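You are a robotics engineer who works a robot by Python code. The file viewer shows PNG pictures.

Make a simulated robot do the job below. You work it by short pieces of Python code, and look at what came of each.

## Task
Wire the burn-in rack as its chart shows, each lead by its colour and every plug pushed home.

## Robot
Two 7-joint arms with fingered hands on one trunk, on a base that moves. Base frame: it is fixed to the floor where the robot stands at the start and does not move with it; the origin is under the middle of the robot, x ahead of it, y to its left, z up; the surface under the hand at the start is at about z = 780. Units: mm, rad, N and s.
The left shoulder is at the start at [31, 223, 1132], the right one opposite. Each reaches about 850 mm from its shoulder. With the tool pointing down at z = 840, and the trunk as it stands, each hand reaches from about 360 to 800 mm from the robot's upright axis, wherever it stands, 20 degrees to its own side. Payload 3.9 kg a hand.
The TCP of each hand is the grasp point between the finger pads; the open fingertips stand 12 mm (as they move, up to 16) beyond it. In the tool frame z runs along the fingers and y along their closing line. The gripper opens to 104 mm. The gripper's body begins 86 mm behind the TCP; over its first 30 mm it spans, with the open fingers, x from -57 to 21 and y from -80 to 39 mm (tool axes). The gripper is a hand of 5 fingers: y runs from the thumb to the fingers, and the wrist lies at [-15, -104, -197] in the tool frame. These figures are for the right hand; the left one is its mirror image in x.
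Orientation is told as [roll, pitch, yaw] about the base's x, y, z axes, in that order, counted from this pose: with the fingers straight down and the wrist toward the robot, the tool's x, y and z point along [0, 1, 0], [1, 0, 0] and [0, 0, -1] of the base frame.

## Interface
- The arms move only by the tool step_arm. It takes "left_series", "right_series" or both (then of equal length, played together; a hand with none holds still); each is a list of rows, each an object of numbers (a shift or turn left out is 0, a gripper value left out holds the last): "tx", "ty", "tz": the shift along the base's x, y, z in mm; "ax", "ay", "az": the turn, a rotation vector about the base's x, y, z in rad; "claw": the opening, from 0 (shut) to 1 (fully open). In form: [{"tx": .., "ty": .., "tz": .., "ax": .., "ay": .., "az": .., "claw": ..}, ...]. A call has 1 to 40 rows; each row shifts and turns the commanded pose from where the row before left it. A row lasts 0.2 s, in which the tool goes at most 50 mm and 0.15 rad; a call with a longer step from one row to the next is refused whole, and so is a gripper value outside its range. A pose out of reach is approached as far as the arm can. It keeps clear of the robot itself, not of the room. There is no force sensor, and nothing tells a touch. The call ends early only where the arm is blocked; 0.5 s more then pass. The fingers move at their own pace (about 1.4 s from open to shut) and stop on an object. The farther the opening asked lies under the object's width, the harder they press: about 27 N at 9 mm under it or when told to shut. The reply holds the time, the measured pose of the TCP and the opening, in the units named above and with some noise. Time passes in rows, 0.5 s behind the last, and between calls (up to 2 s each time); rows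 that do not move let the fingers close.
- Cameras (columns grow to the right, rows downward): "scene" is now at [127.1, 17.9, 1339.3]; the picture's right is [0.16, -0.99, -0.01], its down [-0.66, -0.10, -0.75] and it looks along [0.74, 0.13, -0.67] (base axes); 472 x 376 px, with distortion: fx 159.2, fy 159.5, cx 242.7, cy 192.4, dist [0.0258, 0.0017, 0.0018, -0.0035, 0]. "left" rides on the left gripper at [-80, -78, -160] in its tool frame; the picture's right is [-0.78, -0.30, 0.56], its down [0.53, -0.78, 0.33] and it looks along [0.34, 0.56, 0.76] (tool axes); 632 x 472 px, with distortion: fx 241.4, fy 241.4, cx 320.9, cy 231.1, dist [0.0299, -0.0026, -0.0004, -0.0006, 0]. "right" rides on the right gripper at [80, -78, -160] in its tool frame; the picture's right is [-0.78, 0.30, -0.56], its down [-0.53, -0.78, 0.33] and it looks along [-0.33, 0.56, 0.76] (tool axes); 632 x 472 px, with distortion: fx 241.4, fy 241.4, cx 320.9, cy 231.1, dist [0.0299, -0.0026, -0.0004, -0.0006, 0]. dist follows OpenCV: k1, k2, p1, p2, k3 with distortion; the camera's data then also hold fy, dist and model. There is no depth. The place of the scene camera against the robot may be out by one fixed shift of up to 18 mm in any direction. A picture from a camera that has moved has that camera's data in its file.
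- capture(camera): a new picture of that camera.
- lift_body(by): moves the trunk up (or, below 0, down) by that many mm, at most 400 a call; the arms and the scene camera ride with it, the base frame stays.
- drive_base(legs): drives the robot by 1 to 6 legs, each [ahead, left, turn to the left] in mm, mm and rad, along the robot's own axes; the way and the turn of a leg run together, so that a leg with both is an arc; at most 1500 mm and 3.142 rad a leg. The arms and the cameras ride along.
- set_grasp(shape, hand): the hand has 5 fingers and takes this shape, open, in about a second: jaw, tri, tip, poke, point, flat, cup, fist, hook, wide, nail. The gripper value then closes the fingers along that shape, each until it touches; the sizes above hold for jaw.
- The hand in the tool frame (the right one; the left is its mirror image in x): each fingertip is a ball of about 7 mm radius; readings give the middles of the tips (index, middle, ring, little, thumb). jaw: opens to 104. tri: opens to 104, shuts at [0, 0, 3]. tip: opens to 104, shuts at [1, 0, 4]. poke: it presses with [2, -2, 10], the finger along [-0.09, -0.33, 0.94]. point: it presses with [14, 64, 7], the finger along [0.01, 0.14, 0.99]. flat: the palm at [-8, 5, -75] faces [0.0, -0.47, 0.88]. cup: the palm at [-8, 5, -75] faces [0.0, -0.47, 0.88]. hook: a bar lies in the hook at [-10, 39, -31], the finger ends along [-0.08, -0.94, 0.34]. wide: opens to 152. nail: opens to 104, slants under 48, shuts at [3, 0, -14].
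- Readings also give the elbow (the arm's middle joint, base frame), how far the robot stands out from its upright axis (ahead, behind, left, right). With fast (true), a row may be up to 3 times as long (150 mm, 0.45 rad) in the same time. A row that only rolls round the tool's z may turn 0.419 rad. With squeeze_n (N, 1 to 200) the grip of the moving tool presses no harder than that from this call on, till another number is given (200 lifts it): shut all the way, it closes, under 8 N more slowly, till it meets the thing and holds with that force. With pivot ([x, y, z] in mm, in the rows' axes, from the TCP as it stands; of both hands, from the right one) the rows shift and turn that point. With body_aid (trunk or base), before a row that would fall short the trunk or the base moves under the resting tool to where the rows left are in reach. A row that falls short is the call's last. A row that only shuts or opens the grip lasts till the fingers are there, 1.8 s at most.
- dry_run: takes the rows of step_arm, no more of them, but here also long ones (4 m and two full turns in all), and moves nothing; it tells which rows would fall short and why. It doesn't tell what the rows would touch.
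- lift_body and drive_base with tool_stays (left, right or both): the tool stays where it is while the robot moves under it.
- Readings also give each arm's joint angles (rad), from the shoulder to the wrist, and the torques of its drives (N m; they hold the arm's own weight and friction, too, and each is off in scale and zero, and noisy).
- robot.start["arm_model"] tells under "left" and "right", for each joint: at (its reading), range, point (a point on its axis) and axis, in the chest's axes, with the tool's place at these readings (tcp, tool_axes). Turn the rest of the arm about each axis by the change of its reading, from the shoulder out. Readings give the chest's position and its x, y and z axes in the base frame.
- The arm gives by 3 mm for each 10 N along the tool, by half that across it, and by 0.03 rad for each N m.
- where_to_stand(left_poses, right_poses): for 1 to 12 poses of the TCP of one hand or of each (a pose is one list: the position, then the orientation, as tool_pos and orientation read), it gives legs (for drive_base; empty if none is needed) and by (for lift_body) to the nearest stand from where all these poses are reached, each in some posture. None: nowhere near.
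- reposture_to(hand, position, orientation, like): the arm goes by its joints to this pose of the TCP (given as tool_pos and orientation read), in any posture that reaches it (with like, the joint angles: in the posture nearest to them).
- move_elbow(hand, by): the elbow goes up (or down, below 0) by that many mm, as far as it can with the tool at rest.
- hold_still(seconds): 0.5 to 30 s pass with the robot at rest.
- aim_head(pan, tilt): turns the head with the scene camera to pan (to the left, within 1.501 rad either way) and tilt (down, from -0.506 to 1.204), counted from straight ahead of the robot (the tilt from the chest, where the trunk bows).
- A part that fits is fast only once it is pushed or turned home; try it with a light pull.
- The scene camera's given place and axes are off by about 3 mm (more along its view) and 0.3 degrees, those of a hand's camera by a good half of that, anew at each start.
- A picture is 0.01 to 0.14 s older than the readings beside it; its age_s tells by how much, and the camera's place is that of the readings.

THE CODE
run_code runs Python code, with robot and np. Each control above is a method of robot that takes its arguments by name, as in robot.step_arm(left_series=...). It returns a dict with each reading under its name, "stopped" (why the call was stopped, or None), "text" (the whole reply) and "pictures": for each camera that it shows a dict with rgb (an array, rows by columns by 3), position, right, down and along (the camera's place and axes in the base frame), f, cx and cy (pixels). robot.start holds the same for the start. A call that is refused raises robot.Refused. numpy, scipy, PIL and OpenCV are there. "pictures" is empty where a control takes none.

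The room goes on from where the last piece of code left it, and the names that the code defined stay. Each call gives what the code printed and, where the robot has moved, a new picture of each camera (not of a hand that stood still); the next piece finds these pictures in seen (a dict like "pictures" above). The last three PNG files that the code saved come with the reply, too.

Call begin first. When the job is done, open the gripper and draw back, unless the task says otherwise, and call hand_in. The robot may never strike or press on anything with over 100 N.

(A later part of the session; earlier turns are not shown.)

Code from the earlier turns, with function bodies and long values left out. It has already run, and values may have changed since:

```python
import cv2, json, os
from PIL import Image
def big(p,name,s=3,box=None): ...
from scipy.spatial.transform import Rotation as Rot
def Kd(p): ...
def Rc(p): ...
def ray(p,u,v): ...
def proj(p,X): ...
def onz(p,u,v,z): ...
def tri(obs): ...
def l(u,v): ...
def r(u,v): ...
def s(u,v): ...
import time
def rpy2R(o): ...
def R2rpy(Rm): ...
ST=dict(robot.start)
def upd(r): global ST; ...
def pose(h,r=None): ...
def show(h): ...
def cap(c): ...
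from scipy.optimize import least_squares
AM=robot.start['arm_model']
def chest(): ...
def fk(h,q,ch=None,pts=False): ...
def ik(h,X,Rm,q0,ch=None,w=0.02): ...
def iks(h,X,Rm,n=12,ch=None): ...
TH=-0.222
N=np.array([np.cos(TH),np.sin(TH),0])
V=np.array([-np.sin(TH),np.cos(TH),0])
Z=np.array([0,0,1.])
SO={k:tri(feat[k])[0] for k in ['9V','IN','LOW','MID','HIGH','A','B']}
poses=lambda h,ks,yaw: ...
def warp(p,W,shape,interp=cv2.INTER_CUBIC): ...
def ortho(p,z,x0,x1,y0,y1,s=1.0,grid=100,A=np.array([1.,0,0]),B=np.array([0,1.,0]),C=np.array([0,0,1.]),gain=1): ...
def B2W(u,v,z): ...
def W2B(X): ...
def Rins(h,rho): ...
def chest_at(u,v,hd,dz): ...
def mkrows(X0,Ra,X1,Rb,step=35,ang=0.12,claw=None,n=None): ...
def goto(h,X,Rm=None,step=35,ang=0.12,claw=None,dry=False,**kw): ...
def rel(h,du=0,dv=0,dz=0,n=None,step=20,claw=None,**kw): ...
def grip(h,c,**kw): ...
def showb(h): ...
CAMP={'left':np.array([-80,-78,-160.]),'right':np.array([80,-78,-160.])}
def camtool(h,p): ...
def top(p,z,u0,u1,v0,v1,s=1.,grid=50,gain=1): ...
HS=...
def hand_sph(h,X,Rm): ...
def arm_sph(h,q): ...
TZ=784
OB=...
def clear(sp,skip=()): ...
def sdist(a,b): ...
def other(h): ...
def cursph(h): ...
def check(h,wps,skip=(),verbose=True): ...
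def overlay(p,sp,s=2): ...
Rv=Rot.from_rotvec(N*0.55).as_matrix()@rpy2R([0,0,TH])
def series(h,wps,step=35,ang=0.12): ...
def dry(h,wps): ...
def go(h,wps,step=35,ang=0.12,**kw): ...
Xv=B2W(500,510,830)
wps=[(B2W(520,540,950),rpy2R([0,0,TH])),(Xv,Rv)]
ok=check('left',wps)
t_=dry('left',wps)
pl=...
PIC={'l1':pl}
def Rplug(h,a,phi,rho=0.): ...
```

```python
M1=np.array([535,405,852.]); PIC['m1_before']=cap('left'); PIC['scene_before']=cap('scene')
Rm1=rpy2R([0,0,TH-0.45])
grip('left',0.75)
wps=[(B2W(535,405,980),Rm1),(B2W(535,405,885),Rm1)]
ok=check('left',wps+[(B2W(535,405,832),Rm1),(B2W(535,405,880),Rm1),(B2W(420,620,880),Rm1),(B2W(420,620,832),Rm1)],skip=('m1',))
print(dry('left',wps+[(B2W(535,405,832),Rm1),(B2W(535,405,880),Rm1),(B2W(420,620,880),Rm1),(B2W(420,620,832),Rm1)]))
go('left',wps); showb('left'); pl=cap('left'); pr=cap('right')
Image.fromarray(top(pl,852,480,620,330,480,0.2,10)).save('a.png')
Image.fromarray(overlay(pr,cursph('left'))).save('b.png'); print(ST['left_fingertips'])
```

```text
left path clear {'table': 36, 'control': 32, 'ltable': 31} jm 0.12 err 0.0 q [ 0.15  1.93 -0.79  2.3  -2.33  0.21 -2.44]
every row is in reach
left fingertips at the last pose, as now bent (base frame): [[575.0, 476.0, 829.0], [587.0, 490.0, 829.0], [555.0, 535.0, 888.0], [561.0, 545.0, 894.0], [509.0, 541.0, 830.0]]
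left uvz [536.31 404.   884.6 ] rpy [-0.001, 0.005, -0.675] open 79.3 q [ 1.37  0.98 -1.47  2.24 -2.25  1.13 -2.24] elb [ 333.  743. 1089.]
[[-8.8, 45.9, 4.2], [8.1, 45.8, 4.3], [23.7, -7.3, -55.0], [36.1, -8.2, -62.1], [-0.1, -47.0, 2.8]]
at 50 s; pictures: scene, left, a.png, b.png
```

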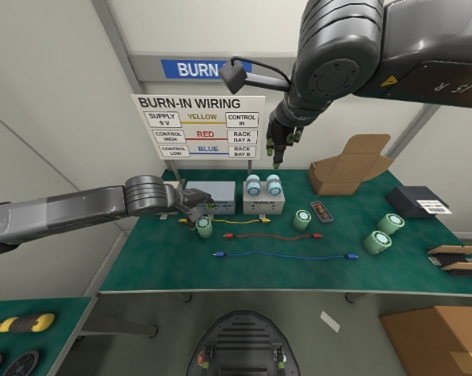

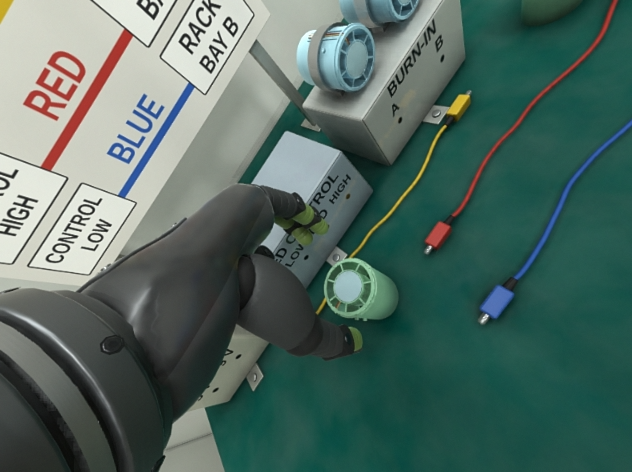

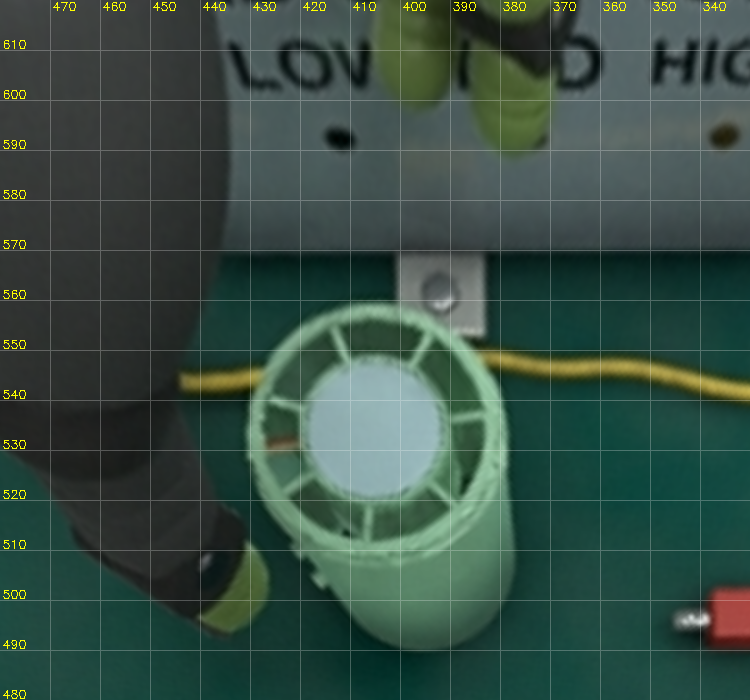

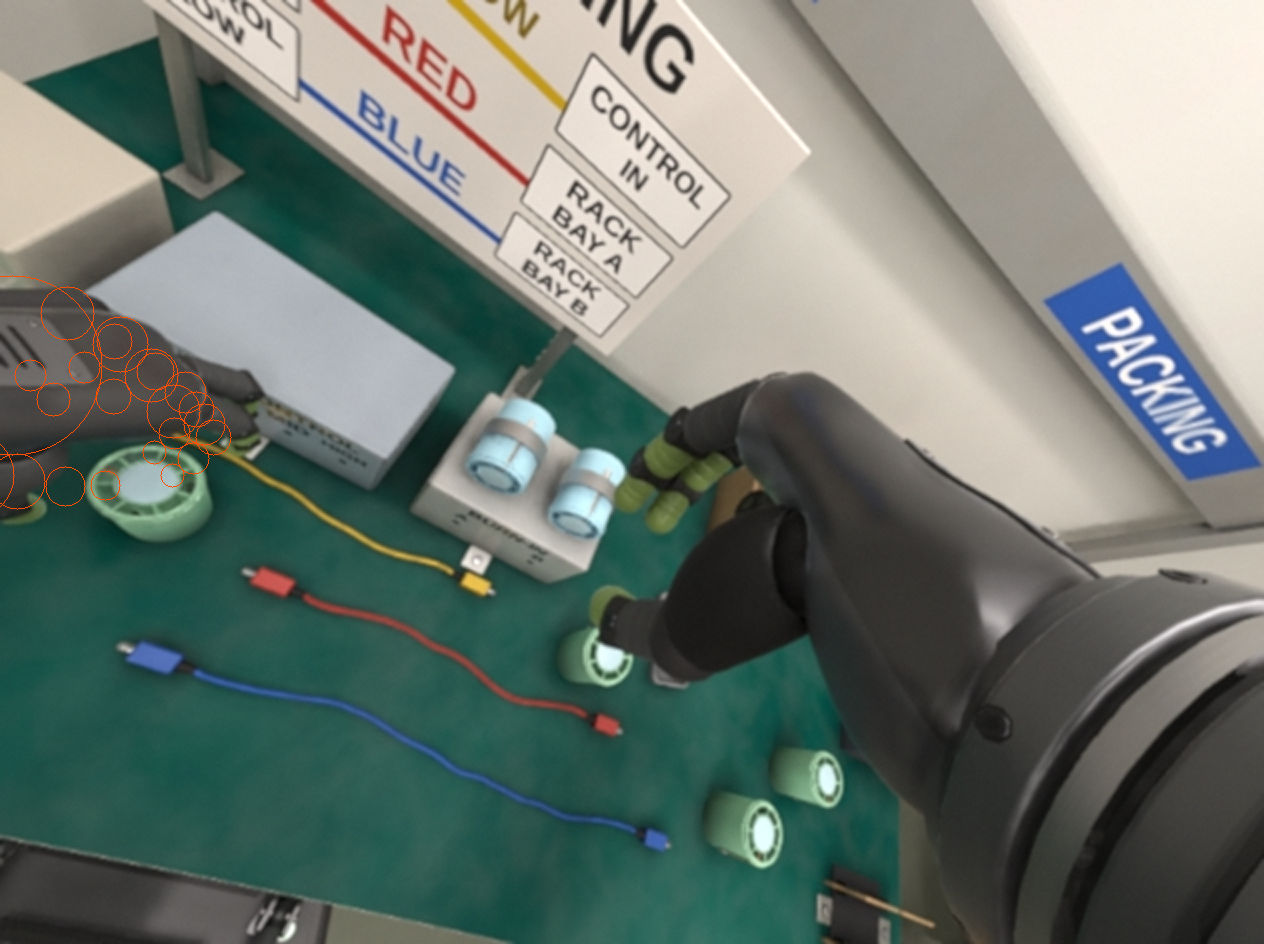

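```python
go('left',[(B2W(534.5,405.5,832),Rm1)],step=15); showb('left')
grip('left',0.55); 
grip('left',0.0,squeeze_n=14); robot.hold_still(seconds=0.5)
rel('left',n=1); showb('left'); print(ST['left_fingertips']); M1GRIP=pose('left')
rel('left',dz=30,step=8); showb('left')
pl=cap('left'); big(pl,'a.png',3,(200,150,480,400))
```

```text
left uvz [533.64 406.27 831.8 ] rpy [0.003, -0.003, -0.676] open 79.3 q [ 1.25  0.98 -1.52  2.2  -2.42  1.05 -2.21] elb [ 326.  741. 1062.]
left uvz [533.67 406.17 832.  ] rpy [0.001, -0.003, -0.676] open 42.9 q [ 1.25  0.98 -1.52  2.2  -2.42  1.05 -2.21] elb [ 326.  741. 1062.]
[[-8.7, 27.8, 4.1], [9.1, 28.9, 4.1], [24.3, -6.0, -64.1], [37.1, -6.4, -70.0], [0.2, -29.0, 3.8]]
left uvz [533.08 406.04 862.7 ] rpy [0.001, -0.003, -0.676] open 42.9 q [ 1.31  0.99 -1.48  2.24 -2.33  1.1  -2.23] elb [ 328.  741. 1073.]
at 56 s; pictures: scene, left, a.png
```

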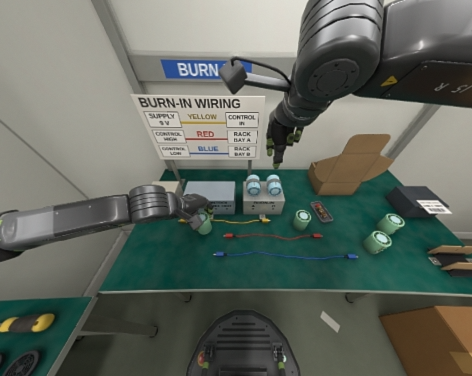

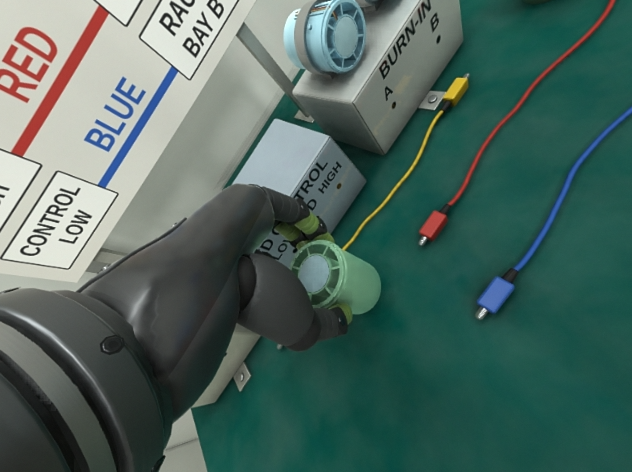

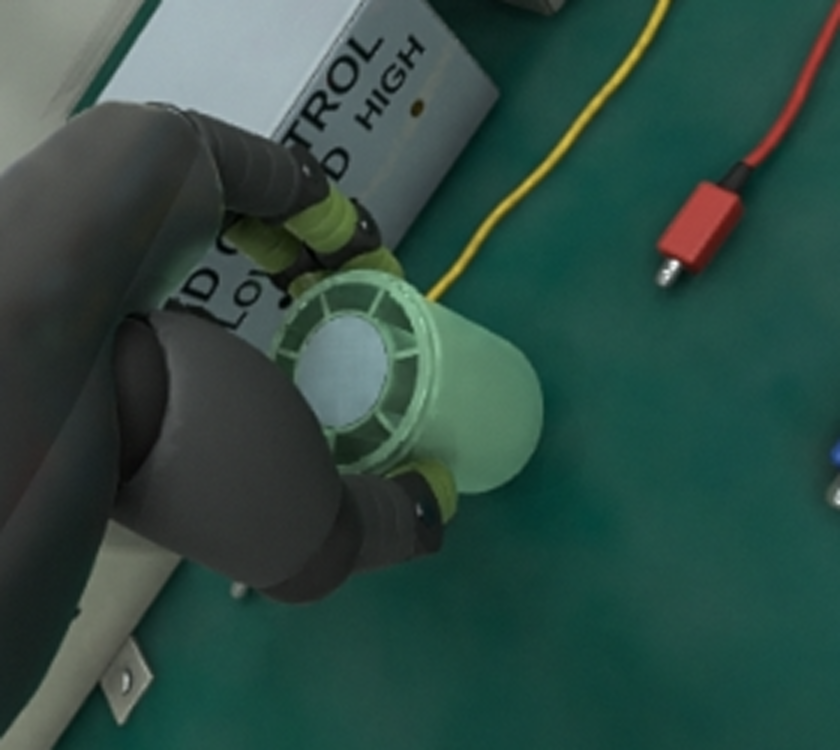

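```python
go('left',[(B2W(490,430,865),Rm1),(B2W(420,618,865),Rm1),(B2W(420,618,837),Rm1)],step=18); showb('left')
pl=cap('left'); big(pl,'a.png',3,(200,150,480,400))
```

```text
left uvz [419.35 618.31 838.2 ] rpy [0.002, -0.003, -0.667] open 42.9 q [ 1.17  1.81 -1.59  2.32 -1.96  0.51 -2.94] elb [  85.  800. 1165.]
at 60 s; pictures: scene, left, a.png
```

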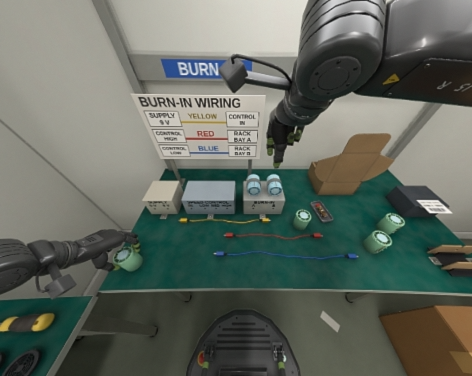

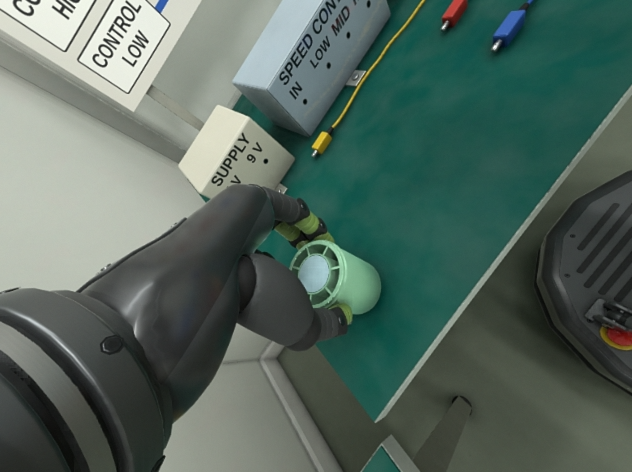

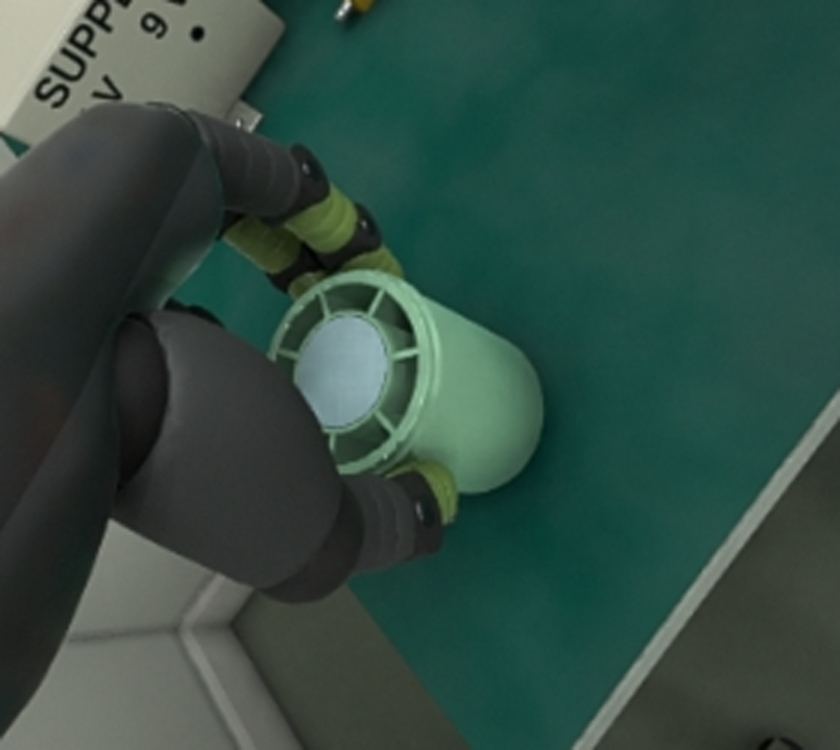

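```python
rel('left',dz=-6.8,n=4); showb('left'); PARK=pose('left')
grip('left',0.5); grip('left',0.72)
rel('left',dz=75,step=15); showb('left')
pl=cap('left'); PIC['park']=pl
Image.fromarray(top(pl,852,350,500,540,700,0.25,10)).save('a.png')
OB['m1']=([394,593,780],[445,644,853])
```

```text
left uvz [420.41 616.8  832.9 ] rpy [0.004, -0.003, -0.667] open 42.9 q [ 1.17  1.8  -1.6   2.31 -1.99  0.5  -2.92] elb [  91.  803. 1159.]
left uvz [419.51 617.62 906.2 ] rpy [0.004, -0.002, -0.665] open 74.9 q [ 0.34  2.11 -0.77  2.37 -1.6   0.25 -3.  ] elb [ 111.  768. 1291.]
at 65 s; pictures: scene, left, a.png
```

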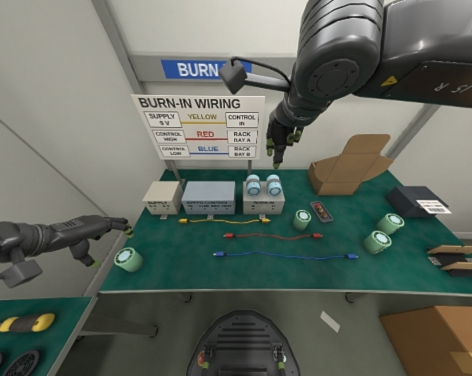

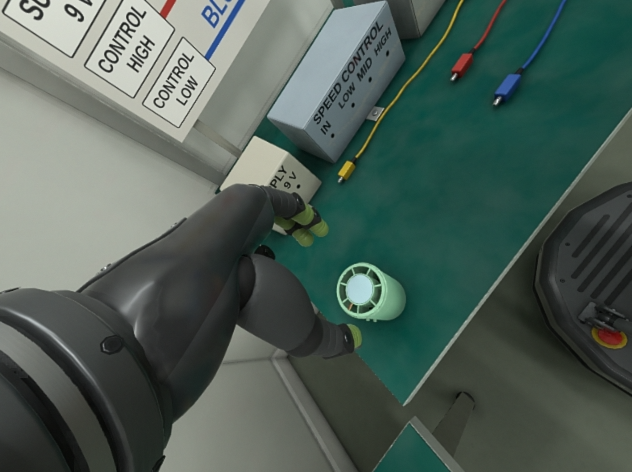

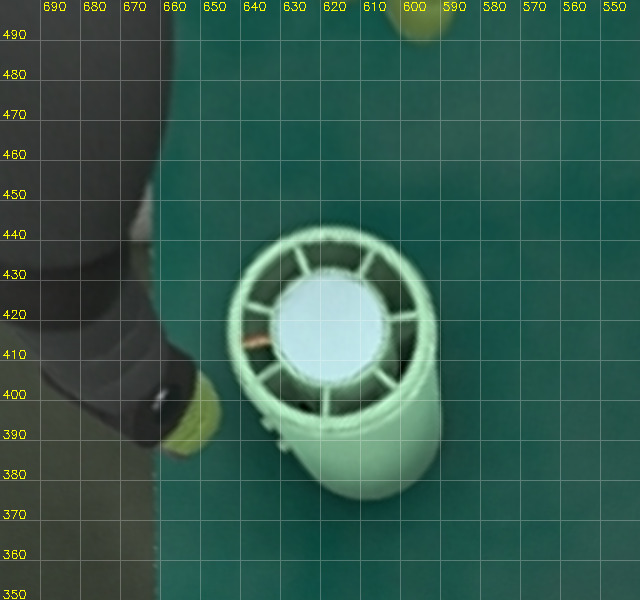

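```python
_K={h:[ (lambda a:np.array([[0,-a[2],a[1]],[a[2],0,-a[0]],[-a[1],a[0],0]]))(np.array(a)/np.linalg.norm(a)) for a in AM[h]['axis']] for h in AM}
_K2={h:[k@k for k in _K[h]] for h in AM}; _P={h:np.array(AM[h]['point']) for h in AM}; _I=np.eye(3)
_T={h:(np.array(AM[h]['tcp']),np.array(AM[h]['tool_axes']).T,np.array(AM[h]['at'])) for h in AM}
def fk(h,q,ch=None,pts=False):
    Rm=_I; t=np.zeros(3); P=[]; tcp,ta,at=_T[h]; d=np.asarray(q)-at; s_=np.sin(d); c_=1-np.cos(d)
    for i in range(7):
        p=_P[h][i]; P.append(Rm@p+t); Ri=_I+s_[i]*_K[h][i]+c_[i]*_K2[h][i]
        t=Rm@(p-Ri@p)+t; Rm=Rm@Ri
    cp,cR=ch or chest(); X=cR@(Rm@tcp+t)+cp; RR=cR@Rm@ta
    return (X,RR,np.array(P)@cR.T+cp) if pts else (X,RR)
def orth(M): U,_,Vt=np.linalg.svd(M); return U@Vt
CAMR={'left':orth(np.array([[-0.776,-0.297,0.556],[0.534,-0.778,0.332],[0.334,0.555,0.762]]).T),'right':orth(np.array([[-0.776,0.297,-0.556],[-0.534,-0.778,0.332],[-0.334,0.555,0.762]]).T)}
def plan_view(h,T,C,uv=None,obst=None,marg=25,q0=None,n=4,wuv=0.1,skip=()):
    """camera of hand h near C (world), target T in the free part of the picture"""
    rg=np.array(AM[h]['range']); mid=rg.mean(1); half=(rg[:,1]-rg[:,0])/2
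    qc=np.array(ST[h+'_joint angles'] if q0 is None else q0); ot=cursph(other(h)) if obst is None else obst
    def parts(q):
        X,Rm=fk(h,q); c=X+Rm@CAMP[h]; d=(Rm@CAMR[h]).T@(T-c); z=max(d[2],10)
        u=321+241*d[0]/z; v=231+241*d[1]/z; sp=arm_sph(h,q); cl=clear(sp,skip); cl['arm']=sdist(sp,ot)
        return X,Rm,c,u,v,cl
    def f(q):
        X,Rm,c,u,v,cl=parts(q); uu=u if h=='right' else 642-u
        r_=[*((c-C)/10),max(0,70-uu)/5,max(0,uu-500)/5,max(0,60-v)/5,max(0,v-410)/5,max(0,min(uu-250,v-140))/5]
        r_+=[max(0,marg-x)/1.5 for x in cl.values()]
        r_+=list(np.maximum(0,0.3-np.minimum(q-rg[:,0],rg[:,1]-q))*30)+list((q-qc)*0.4)
        if uv is not None: r_+=[(u-uv[0])*wuv/10,(v-uv[1])*wuv/10]
        return np.array(r_)
    best=None; rs=np.random.RandomState(1)
    for i in range(n):
        s_=least_squares(f,np.clip(qc+(i>0)*rs.normal(0,.4,7),rg[:,0]+.05,rg[:,1]-.05),bounds=(rg[:,0],rg[:,1]),max_nfev=60)
        if best is None or s_.cost<best.cost: best=s_
    X,Rm,c,u,v,cl=parts(best.x)
    print(h,'view cam',W2B(c).round(),'dist',round(np.linalg.norm(c-T)),'uv',round(u),round(v),'tcp',W2B(X).round(),'rpy',R2rpy(Rm),'q',best.x,'clear',{k:round(x) for k,x in cl.items() if x<45})
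    return X,orth(Rm),best.x
SB={'5V':616.,'9V':566.3,'IN':472.4,'LOW':418.8,'MID':375,'HIGH':331.2,'A':226.8,'B':147.5}
SO={k:B2W(617,v,824) for k,v in SB.items()}
go('left',[(B2W(500,540,960),rpy2R([0,0,TH]))]); showb('left')
t0=time.time()
VL=[plan_view('left',SO['IN'],B2W(*c),q0=[1.5,1.0,-1.5,2.0,-2.0,1.3,-1.8],n=2) for c in [(440,470,920),(450,560,920),(450,350,940)]]
VR=[plan_view('right',SO['HIGH'],B2W(*c),n=2,obst=cursph('left')+[0,300,0,0]) for c in [(440,330,920),(450,200,920),(500,150,900)]]
print(time.time()-t0)
```

```text
left uvz [500.52 541.19 959.1 ] rpy [-0.007, -0.002, -0.218] open 74.9 q [ 0.66  1.17 -0.37  2.4  -2.15  1.6  -2.25] elb [ 228.  778. 1036.]
left view cam [440. 470. 920.] dist 202 uv 285 60 tcp [540. 609. 827.] rpy [ 0.67  0.26 -0.52] q [ 1.57  1.1  -1.94  2.15 -2.56  1.38 -2.45] clear {'table': 25, 'supply': 25}
left view cam [427. 555. 944.] dist 239 uv 424 58 tcp [551. 644. 823.] rpy [ 0.24 -0.17 -0.46] q [-0.06  1.21 -0.14  2.11 -2.57  0.85 -2.67] clear {'table': 25, 'supply': 25, 'm1': 38}
left view cam [450. 350. 940.] dist 237 uv 267 140 tcp [490. 504. 827.] rpy [ 0.55  0.3  -0.18] q [ 1.58  0.77 -1.9   2.16 -2.25  1.71 -1.89] clear {'table': 25}
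right view cam [440. 330. 921.] dist 202 uv 319 60 tcp [544. 195. 825.] rpy [-0.6   0.11  0.03] q [ 1.59  0.2  -1.95  1.9  -2.35  1.71 -1.81] clear {'table': 25, 'rack': 25, 'fans': 42}
right view cam [409. 206. 939.] dist 268 uv 334 59 tcp [556. 148. 824.] rpy [-0.45  0.07  0.51] q [ 1.83  0.52 -2.24  2.14 -2.57  1.08 -1.98] clear {'table': 25, 'rack': 24, 'fans': 35}
right view cam [450. 202. 998.] dist 273 uv 162 53 tcp [560. 124. 857.] rpy [-0.15 -0.06  0.02] q [ 1.5   0.79 -1.74  2.2  -2.54  1.33 -1.83] clear {'rack': 23, 'fans': 26, 'm2': 40}
4.640687465667725
at 66 s; pictures: scene, left
```

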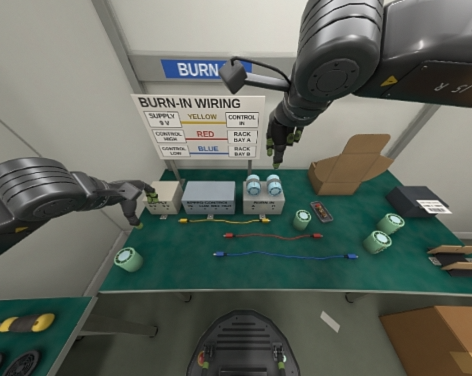

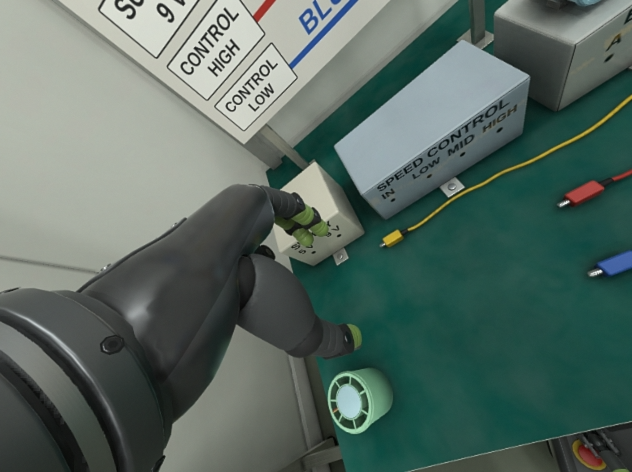

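```python
upd(robot.set_grasp(shape='tip',hand='left')); grip('left',0.22)
upd(robot.set_grasp(shape='tip',hand='right')); grip('right',0.22)
def safe_go(h,wps,need=12,skip=(),step=35,ang=0.12,**kw):
    c,m,e=check(h,wps,skip); t_=dry(h,wps)
    if c<need or not t_.startswith('every row'):
        print('NOT MOVED',round(c),t_); return False
    go(h,wps,step,ang,**kw); return True
def snap(h):
    p=cap(h); p['X'],p['R']=pose(h); p['h']=h; p['q']=np.array(ST[h+'_joint angles']); return p
CAL=[]
Rd=rpy2R([0,0,TH])
for wps in [[(B2W(520,560,900),VL[0][1]),VL[0][:2]],[VL[2][:2]],[(B2W(530,430,830),Rd)],[(B2W(520,300,835),rpy2R([0,0,TH+0.5]))],[(B2W(545,400,880),rpy2R([-0.2,-0.3,TH+0.9]))]]:
    if safe_go('left',wps): showb('left'); CAL.append(snap('left'))
def face(p,v0,v1,z0=780,z1=880,s=0.5,grid=0,u=617,gain=1): return ortho(p,u,z0,z1,v0,v1,s,grid,Z,V,N,gain)
Image.fromarray(np.vstack([face(p,90,660,s=.4) for p in CAL])).save('a.png')
```

```text
left path clear {'table': 25, 'supply': 25, 'control': 54, 'm1': 49} jm 0.13 err 0.0 q [ 1.55  1.1  -1.91  2.15 -2.57  1.39 -2.46]
left uvz [540.22 606.94 828.6 ] rpy [0.676, 0.265, -0.516] open 21.9 q [ 1.07  1.1  -1.35  2.15 -2.65  1.52 -2.66] elb [ 282.  766. 1052.]
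left path clear {'table': 25, 'supply': 35, 'control': 47, 'm1': 49} jm 0.34 err 0.0 q [ 1.73  0.71 -2.09  2.16 -2.19  1.6  -1.81]
left uvz [490.05 505.4  829.1 ] rpy [0.551, 0.295, -0.185] open 21.9 q [ 1.21  0.8  -1.48  2.17 -2.43  1.92 -2.09] elb [ 361.  702. 1040.]
left path clear {'table': 29, 'control': 38} jm 0.25 err 0.0 q [ 1.36  0.94 -1.67  2.26 -2.56  1.32 -1.66]
go miss left [-0.44 -0.66 -2.9 ] 0.006
left uvz [529.56 429.34 827.1 ] rpy [0.003, 0.004, -0.219] open 21.9 q [ 1.12  0.92 -1.41  2.25 -2.6   1.41 -1.78] elb [ 327.  729. 1035.]
left path clear {'table': 33, 'control': 41} jm 0.27 err 0.0 q [ 1.81  0.18 -2.1   2.02 -2.1   1.53 -0.69]
left uvz [518.61 301.18 835.1 ] rpy [0.001, 0.001, 0.275] open 21.9 q [ 1.32  0.32 -1.62  2.03 -2.45  1.94 -1.04] elb [ 444.  564. 1038.]
left path clear {'table': 49, 'control': 50} jm 0.24 err 0.0 q [ 2.    0.19 -2.33  2.17 -2.11  1.68 -0.17]
left uvz [546.78 400.31 879.7 ] rpy [-0.206, -0.296, 0.679] open 21.9 q [ 1.67  0.4  -1.98  2.17 -2.36  2.01 -0.43] elb [ 449.  590. 1137.]
at 82 s; pictures: scene, right, left, a.png
```

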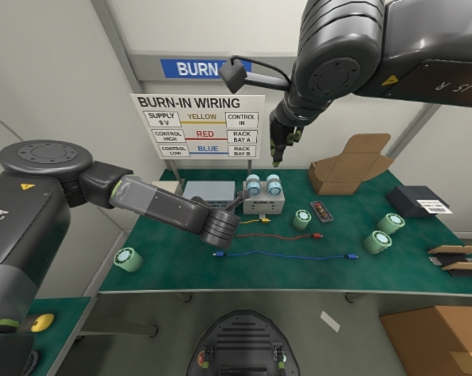

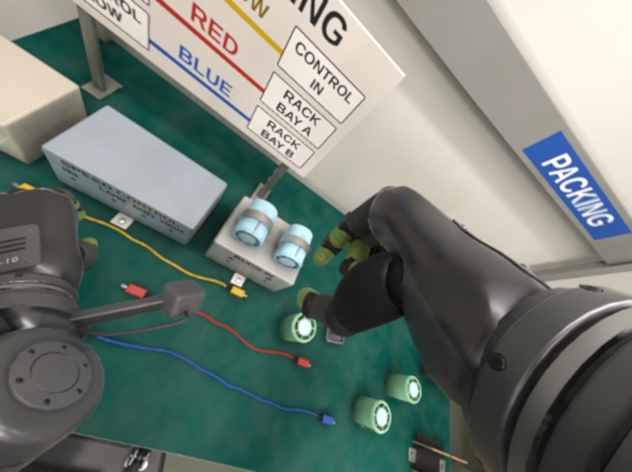

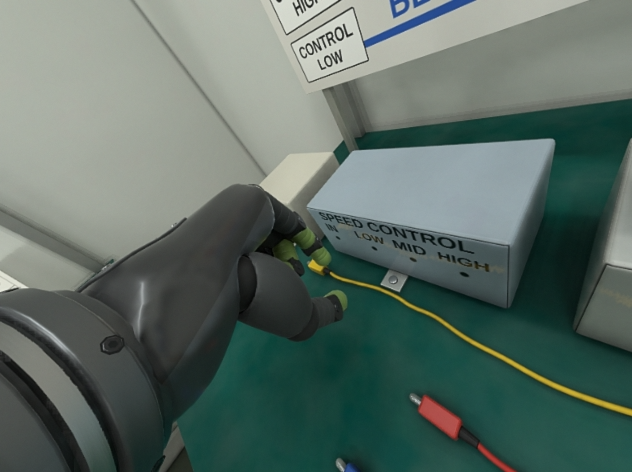

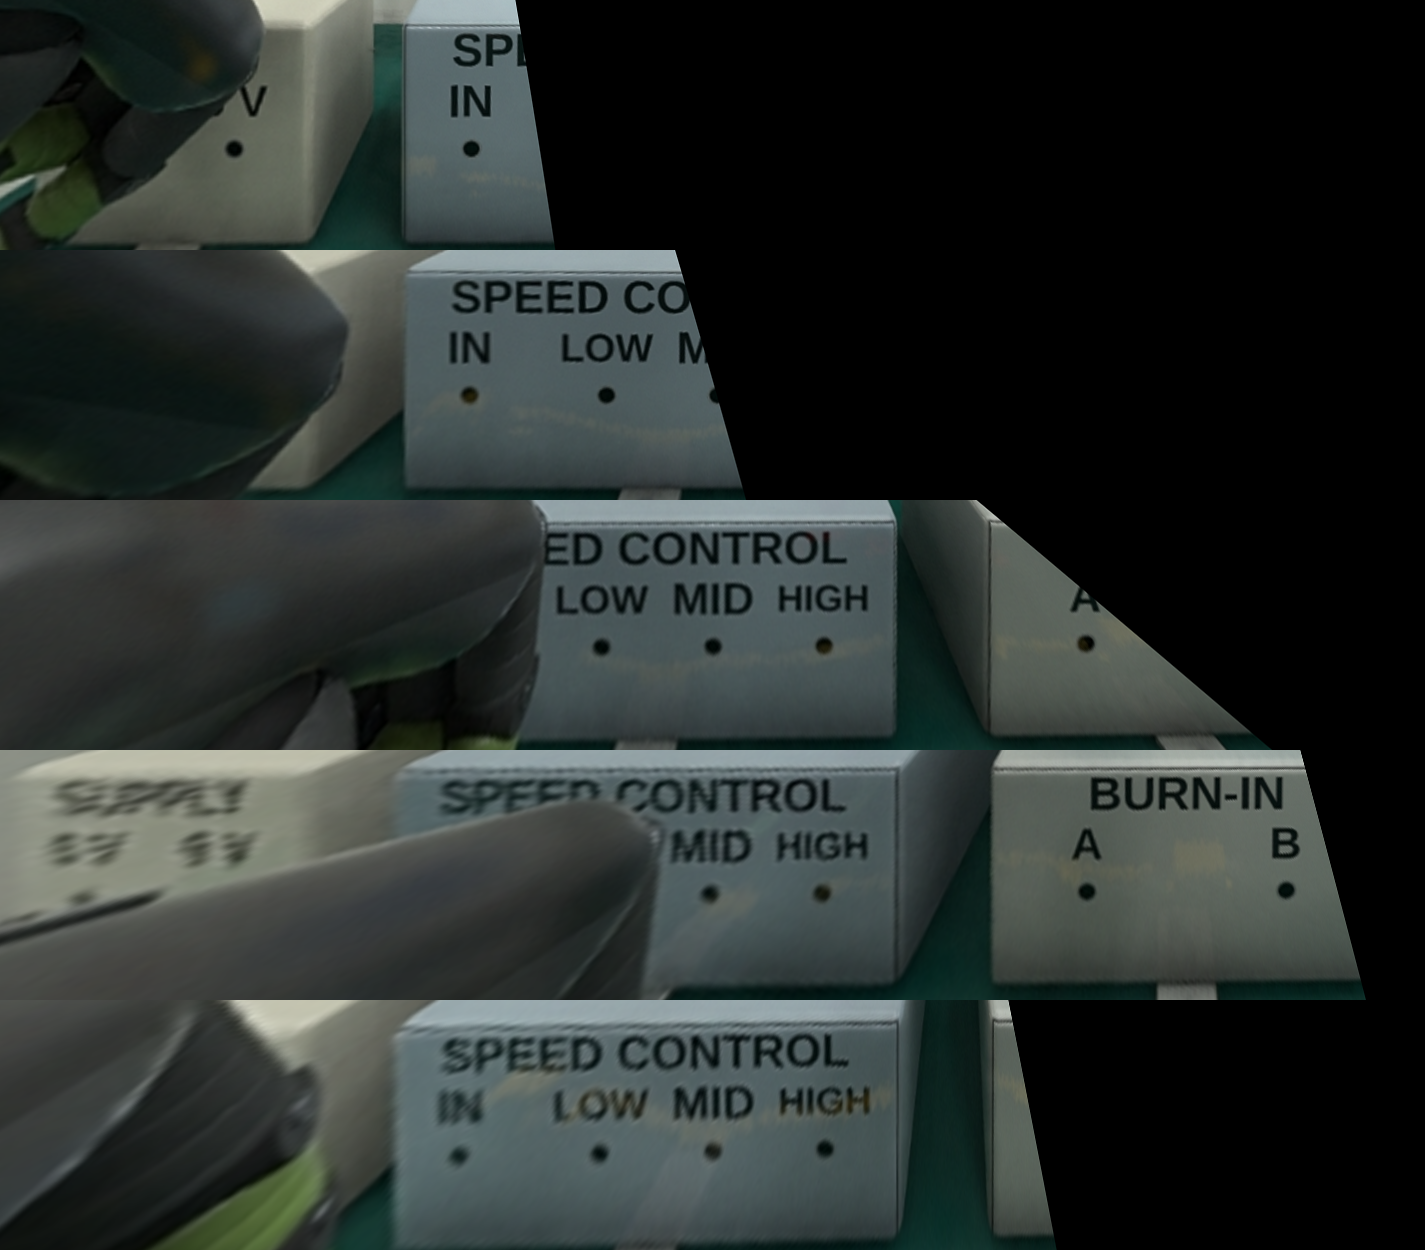

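```python
if safe_go('left',[(B2W(520,480,950),rpy2R([0,0,TH+0.3])),(B2W(520,580,930),Rd)]): showb('left'); CAL.append(snap('left'))
n0=len(CAL)
for wps in [[(B2W(530,170,950),Rd)],[(B2W(530,150,835),Rd)],[(B2W(520,190,835),VR[0][1])],[(B2W(520,280,835),rpy2R([0,0,TH]))],[(B2W(530,370,835),rpy2R([0,0,TH-0.3]))],[(B2W(530,200,880),rpy2R([0.2,-0.3,TH-0.8]))]]:
    if safe_go('right',wps): showb('right'); CAL.append(snap('right'))
Image.fromarray(np.vstack([face(p,90,660,s=.4) for p in CAL[n0-1:]])).save('a.png')
```

```text
left path clear {'control': 59} jm 0.13 err 0.0 q [ 1.27  1.46 -1.21  2.29 -2.11  1.16 -2.22]
left uvz [520.35 579.6  930.  ] rpy [-0.002, -0.005, -0.227] open 21.9 q [ 2.05  1.45 -2.05  2.29 -2.11  1.07 -2.16] elb [ 196.  804. 1155.]
right path clear {} jm 0.26 err 0.0 q [ 1.91  0.62 -1.83  2.25 -2.11  1.41 -1.42]
right uvz [530.3  171.27 951.6 ] rpy [-0.003, 0.001, -0.218] open 23.7 q [ 1.88  0.64 -1.76  2.26 -2.1   1.46 -1.46] elb [ 414. -145. 1191.]
right path clear {'table': 39, 'rack': 38, 'fans': 53, 'm2': 41} jm 0.25 err 0.0 q [ 1.56  0.69 -1.86  2.22 -2.49  1.39 -1.43]
right uvz [530.19 149.51 835.7 ] rpy [-0.003, 0.001, -0.219] open 23.7 q [ 1.63  0.68 -1.94  2.23 -2.48  1.35 -1.38] elb [ 410. -156. 1123.]
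right path clear {'table': 35, 'rack': 40, 'fans': 55, 'm2': 59} jm 0.33 err 0.0 q [ 1.84  0.1  -2.16  2.01 -2.15  1.56 -1.59]
right uvz [519.29 190.1  833.8 ] rpy [-0.592, 0.107, 0.017] open 23.7 q [ 1.72  0.18 -2.04  2.01 -2.24  1.68 -1.67] elb [ 468.   -5. 1151.]
right path clear {'table': 35, 'control': 51, 'rack': 48} jm 0.46 err 0.0 q [ 1.73  0.19 -1.99  2.02 -2.31  1.4  -1.12]
right uvz [520.9  280.17 835.9 ] rpy [-0.002, -0.002, -0.222] open 23.7 q [ 1.58  0.25 -1.85  2.02 -2.39  1.52 -1.24] elb [ 466.  -28. 1108.]
right path clear {'table': 39, 'control': 39, 'rack': 53, 'arm': 44} jm 0.24 err 0.0 q [ 1.7  -0.16 -1.94  1.63 -2.09  1.54 -0.95]
right uvz [530.42 369.25 833.6 ] rpy [0.003, 0.001, -0.525] open 23.7 q [ 1.47 -0.09 -1.72  1.65 -2.33  1.76 -1.09] elb [ 461.   84. 1072.]
right path clear {'table': 44, 'control': 41, 'rack': 54, 'arm': 51} jm 0.27 err 0.0 q [ 2.01 -0.04 -2.23  2.09 -1.99  1.69 -0.16]
right uvz [528.88 199.85 879.9 ] rpy [0.2, -0.302, -1.023] open 23.7 q [ 1.83  0.09 -2.08  2.1  -2.13  1.91 -0.27] elb [ 468.   24. 1184.]
at 94 s; pictures: scene, right, left, a.png
```

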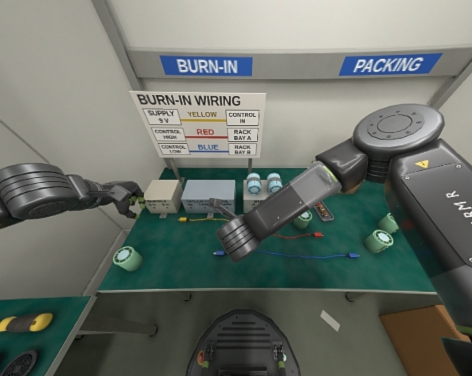

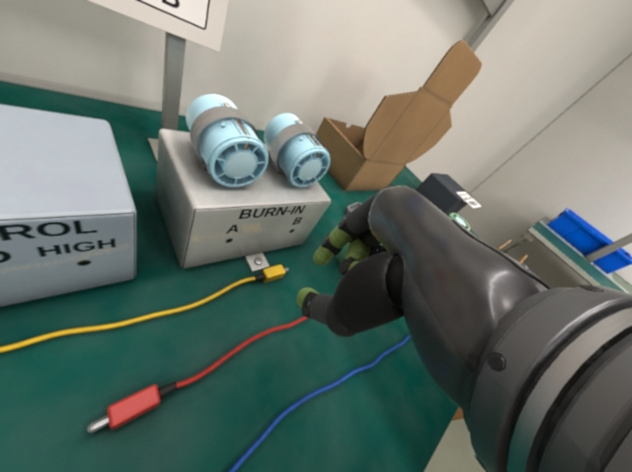

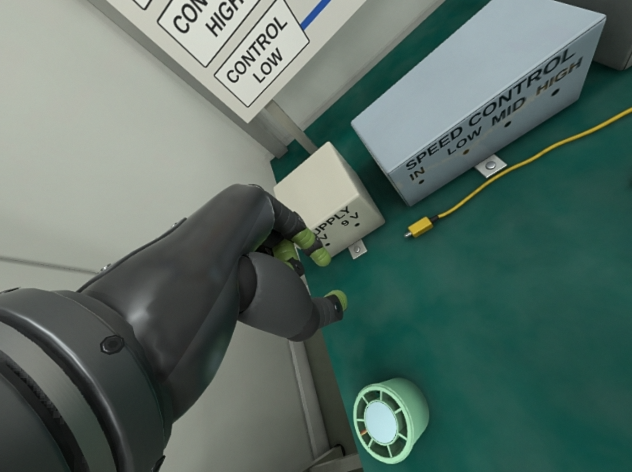

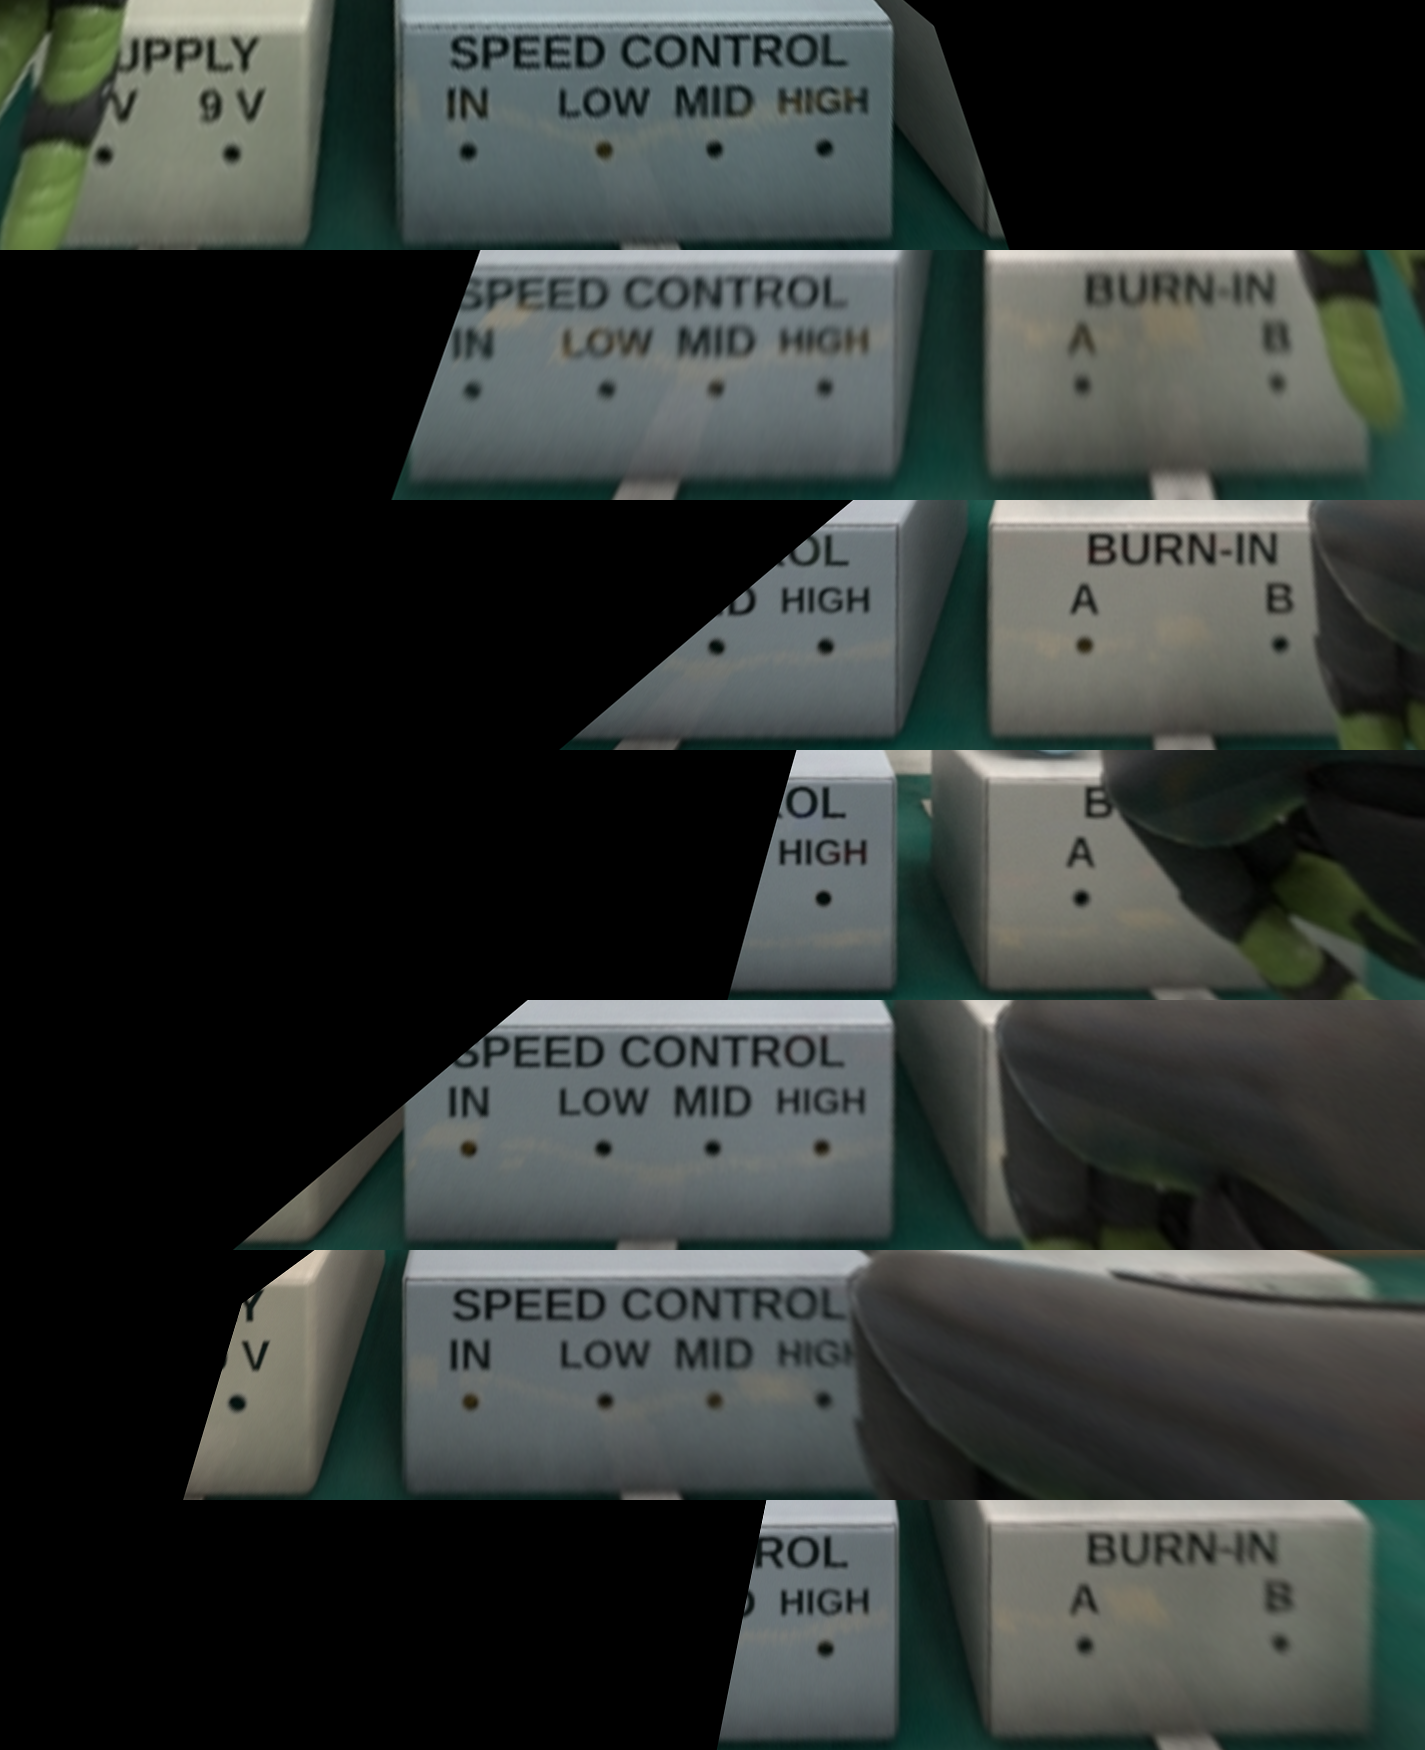

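```python
for i in range(3):
    p=snap('right'); print(p['position'],p['X'],ST['right_orientation'],np.round(p['along']*1000,1),p['age_s'])
def blob(p,v0,z0=821.5,u=617,R=9,s=0.15):
    im=ortho(p,u,z0-R,z0+R,v0-R,v0+R,s,0,Z,V,N).astype(float)
    g=im[...,2]; 
    if (im.sum(2)==0).mean()>0.01: return None
    n=g.shape[0]; yy,xx=np.mgrid[:n,:g.shape[1]]
    ring=np.hypot(yy-n/2,xx-n/2)>R/s*0.88; bg=np.median(g[ring])
    gs=cv2.GaussianBlur(g,(0,0),1.5/s); i,j=np.unravel_index(np.argmin(gs+1e3*(np.hypot(yy-n/2,xx-n/2)>5.5/s)),g.shape); mn=gs[i,j]
    if bg-mn<0.3*bg or np.std(g[ring])>0.2*bg: return None
    for it in range(4):
        w=np.clip((bg-g)/(bg-mn)-0.25,0,0.5)*(np.hypot(yy-i,xx-j)<5.5/s); i,j=(w*yy).sum()/w.sum(),(w*xx).sum()/w.sum()
    dia=2*np.sqrt((((bg-g)/(bg-mn)>0.5)&(np.hypot(yy-i,xx-j)<5.5/s)).sum()/np.pi)*s
    if not 5.5<dia<9: return None
    return B2W(u,v0+R-j*s,z0+R-i*s),dia
OBS=[]
for i,p in enumerate(CAL):
    line=''
    for k,v in SB.items():
        if k=='5V': continue
        b=blob(p,v)
        if b is not None:
            uv=proj(p,b[0]); OBS.append((i,k,uv)); w=W2B(b[0]); line+=f' {k}:{w[1]:.1f},{w[2]:.1f},d{b[1]:.1f}'
    print(i,p['h'],line)
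KS=['9V','IN','LOW','MID','HIGH','A','B']
def corr(p,c):
    q=dict(p); Rm=Rc(p); q['position']=p['position']+Rm@c[:3]; R2=orth(Rm)@Rot.from_rotvec(c[3:6]/1000).as_matrix()
    q['right'],q['down'],q['along']=R2.T; return q
def f(x):
    cc={'left':x[:6],'right':x[6:12]}; u0,su,z0,sz=x[12:16]; vs=dict(zip(KS,x[16:23])); r_=[]
    ps=[corr(p,cc[p['h']]+x[23+6*i:29+6*i]) for i,p in enumerate(CAL)]
    for i,k,uv in OBS:
        X=B2W(u0+su*(vs[k]-370)/1000,vs[k],z0+sz*(vs[k]-370)/1000); r_+=list((proj(ps[i],X)-uv)/0.2)
    r_+=list(x[:12]/np.array([2,2,3,3,3,3]*2)); r_+=list(x[23:]/np.array([.4,.4,.4,2,2,2]*len(CAL)))
    return np.array(r_)
x0=np.r_[np.zeros(12),617,0,822,0,[SB[k] for k in KS],np.zeros(6*len(CAL))]
s_=least_squares(f,x0,loss='soft_l1'); x=s_.x
print('left',x[:6],'right',x[6:12],'line',x[12:16],'v',x[16:23]); print(x[23:].reshape(-1,6)); print('rms px',np.sqrt(np.mean(f(x)[:2*len(OBS)]**2))*.2)
print('sd',np.sqrt(np.diag(np.linalg.inv(s_.jac.T@s_.jac)))[:23])
```

```text
[ 534.1  211.1 1022.2] [559.9  78.5 879.9] [0.2, -0.302, -1.023] [ 253.6 -749.3 -611.7] 0.027
[ 534.1  211.1 1022.2] [559.9  78.5 879.9] [0.2, -0.302, -1.023] [ 253.6 -749.3 -611.7] 0.027
[ 534.1  211.1 1022.2] [559.9  78.5 879.9] [0.2, -0.302, -1.023] [ 253.6 -749.3 -611.7] 0.027
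0 left  9V:566.5,820.6,d6.6 IN:471.6,820.6,d6.6
1 left  IN:472.4,822.1,d6.7 LOW:417.6,822.0,d6.6
2 left  LOW:419.6,821.2,d6.7 MID:375.0,821.5,d6.6 HIGH:330.6,821.9,d6.7 A:225.8,822.7,d6.6
3 left  MID:376.2,822.4,d6.9 HIGH:331.3,822.7,d6.9 A:225.4,823.5,d6.7 B:145.7,824.0,d6.6
4 left  IN:476.6,817.6,d7.1 LOW:420.3,818.7,d6.8 MID:374.9,819.7,d6.8 HIGH:330.1,820.6,d6.7
5 left  9V:567.4,818.6,d6.7 IN:472.9,819.4,d6.7 LOW:418.4,820.0,d6.7 MID:374.3,820.4,d6.6 HIGH:330.4,820.9,d6.7
6 right  IN:471.2,823.8,d6.8 LOW:417.4,824.2,d6.8 MID:373.7,824.7,d6.8 HIGH:330.2,825.1,d6.6 A:227.2,826.0,d6.8 B:149.3,826.8,d6.8
7 right  HIGH:329.9,821.5,d6.4 A:226.3,822.0,d6.5 B:148.1,822.3,d6.4
8 right  HIGH:330.8,820.7,d6.3 A:227.6,820.8,d6.3
9 right  IN:472.7,820.6,d6.5 LOW:418.8,820.7,d6.4 MID:375.1,820.9,d6.3 HIGH:331.5,821.1,d6.4
10 right  IN:472.0,819.3,d6.6 LOW:418.0,819.6,d6.4 MID:374.3,819.8,d6.6 HIGH:330.7,820.1,d6.5
11 right  HIGH:330.0,820.6,d6.4 A:226.2,821.9,d6.5 B:148.0,822.7,d6.9
left [-0.05  0.44  3.8   0.71  2.77 -0.  ] right [-0.83  0.33 -1.85 -0.63  0.53 -1.52] line [616.89  -9.22 820.11   2.53] v [566.49 473.8  419.83 375.88 331.87 226.96 146.82]
[[-0.06 -0.08 -0.08  0.51 -0.25 -0.18]
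 [ 0.07  0.07  0.08 -0.46  0.58  0.02]
 [-0.1   0.13 -0.09 -0.19 -0.52  0.91]
 [ 0.15 -0.01  0.25 -0.7   0.94 -0.54]
 [-0.09 -0.06 -0.02  1.09 -0.4   0.6 ]
 [ 0.03 -0.02 -0.06  0.15  0.66 -0.77]
 [-0.04  0.25  0.05 -1.96 -0.24 -1.67]
 [ 0.1   0.09 -0.15 -0.33  0.61 -0.12]
 [ 0.09  0.01 -0.26  0.25  0.52  0.3 ]
 [ 0.08  0.04  0.06 -0.19  0.68 -0.39]
 [-0.12 -0.27  0.07  1.93 -0.84 -0.21]
 [-0.15 -0.12  0.16  0.   -0.5   1.31]]
rms px 0.03836179112027438
sd [0.73 0.72 0.73 2.41 2.5  1.84 0.73 0.78 0.71 2.34 2.16 1.89 0.59 2.49 0.77 2.66 0.6  0.51 0.5  0.5  0.5  0.53 0.63]
at 94 s; pictures: none, as the robot has not moved
```

```python
CC={'left':x[:6].copy(),'right':x[6:12].copy()}
CALc=[corr(p,CC[p['h']]+x[23+6*i:29+6*i]) for i,p in enumerate(CAL)]
u0,su,z0,sz=x[12:16]
SO={k:B2W(u0+su*(v-370)/1000,v,z0+sz*(v-370)/1000) for k,v in zip(KS,x[16:23])}
TH=TH-su/1000; N=np.array([np.cos(TH),np.sin(TH),0]); V=np.array([-np.sin(TH),np.cos(TH),0]); Rd=rpy2R([0,0,TH])
print(TH,{k:W2B(v).round(1).tolist() for k,v in SO.items()})
UF=float(W2B(SO['MID'])[0]); SB={k:W2B(v)[1] for k,v in SO.items()}
du=UF-617; dv=SB['MID']-375
for k in OB: 
    OB[k]=([OB[k][0][0]+du,OB[k][0][1]+dv,OB[k][0][2]],[OB[k][1][0]+du,OB[k][1][1]+dv,OB[k][1][2]])
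OB['table'][1][2]=782
def snap(h):
    p=cap(h); p['X'],p['R']=pose(h); p['h']=h; p['q']=np.array(ST[h+'_joint angles']); return corr(p,CC[h])
def vcam(p,T,half=30,n=420,up=None):
    """virtual pinhole view centred on T; half = half width in mm at T"""
    d=T-p['position']; D=np.linalg.norm(d); d=d/D; up=Z if up is None else up
    r_=np.cross(d,up); r_/=np.linalg.norm(r_); dn=np.cross(d,r_)
    g=(np.arange(n)-(n-1)/2)*2*half/n; XX,YY=np.meshgrid(g,g)
    W=(T+XX[...,None]*r_+YY[...,None]*dn).reshape(-1,3)
    q={'position':p['position'],'right':r_,'down':dn,'along':d,'f':D*n/(2*half),'fy':D*n/(2*half),'cx':(n-1)/2,'cy':(n-1)/2,'dist':np.zeros(5),'rgb':warp(p,W,XX.shape),'D':D,'mmpx':2*half/n}
    return q
T=B2W(521,312,787)
vs_=[vcam(CALc[i],T) for i in [1,2,3,4,7,8,9,11]]
Image.fromarray(np.vstack([np.hstack([v['rgb'] for v in vs_[:4]]),np.hstack([v['rgb'] for v in vs_[4:]])])).save('a.png')
```

```text
-0.21278282660500586 {'9V': [620.3, 560.8, 820.6], 'IN': [620.3, 468.1, 820.4], 'LOW': [620.3, 414.1, 820.2], 'MID': [620.3, 370.2, 820.1], 'HIGH': [620.3, 326.2, 820.0], 'A': [620.3, 221.3, 819.7], 'B': [620.3, 141.1, 819.5]}
at 94 s; pictures: a.png
```

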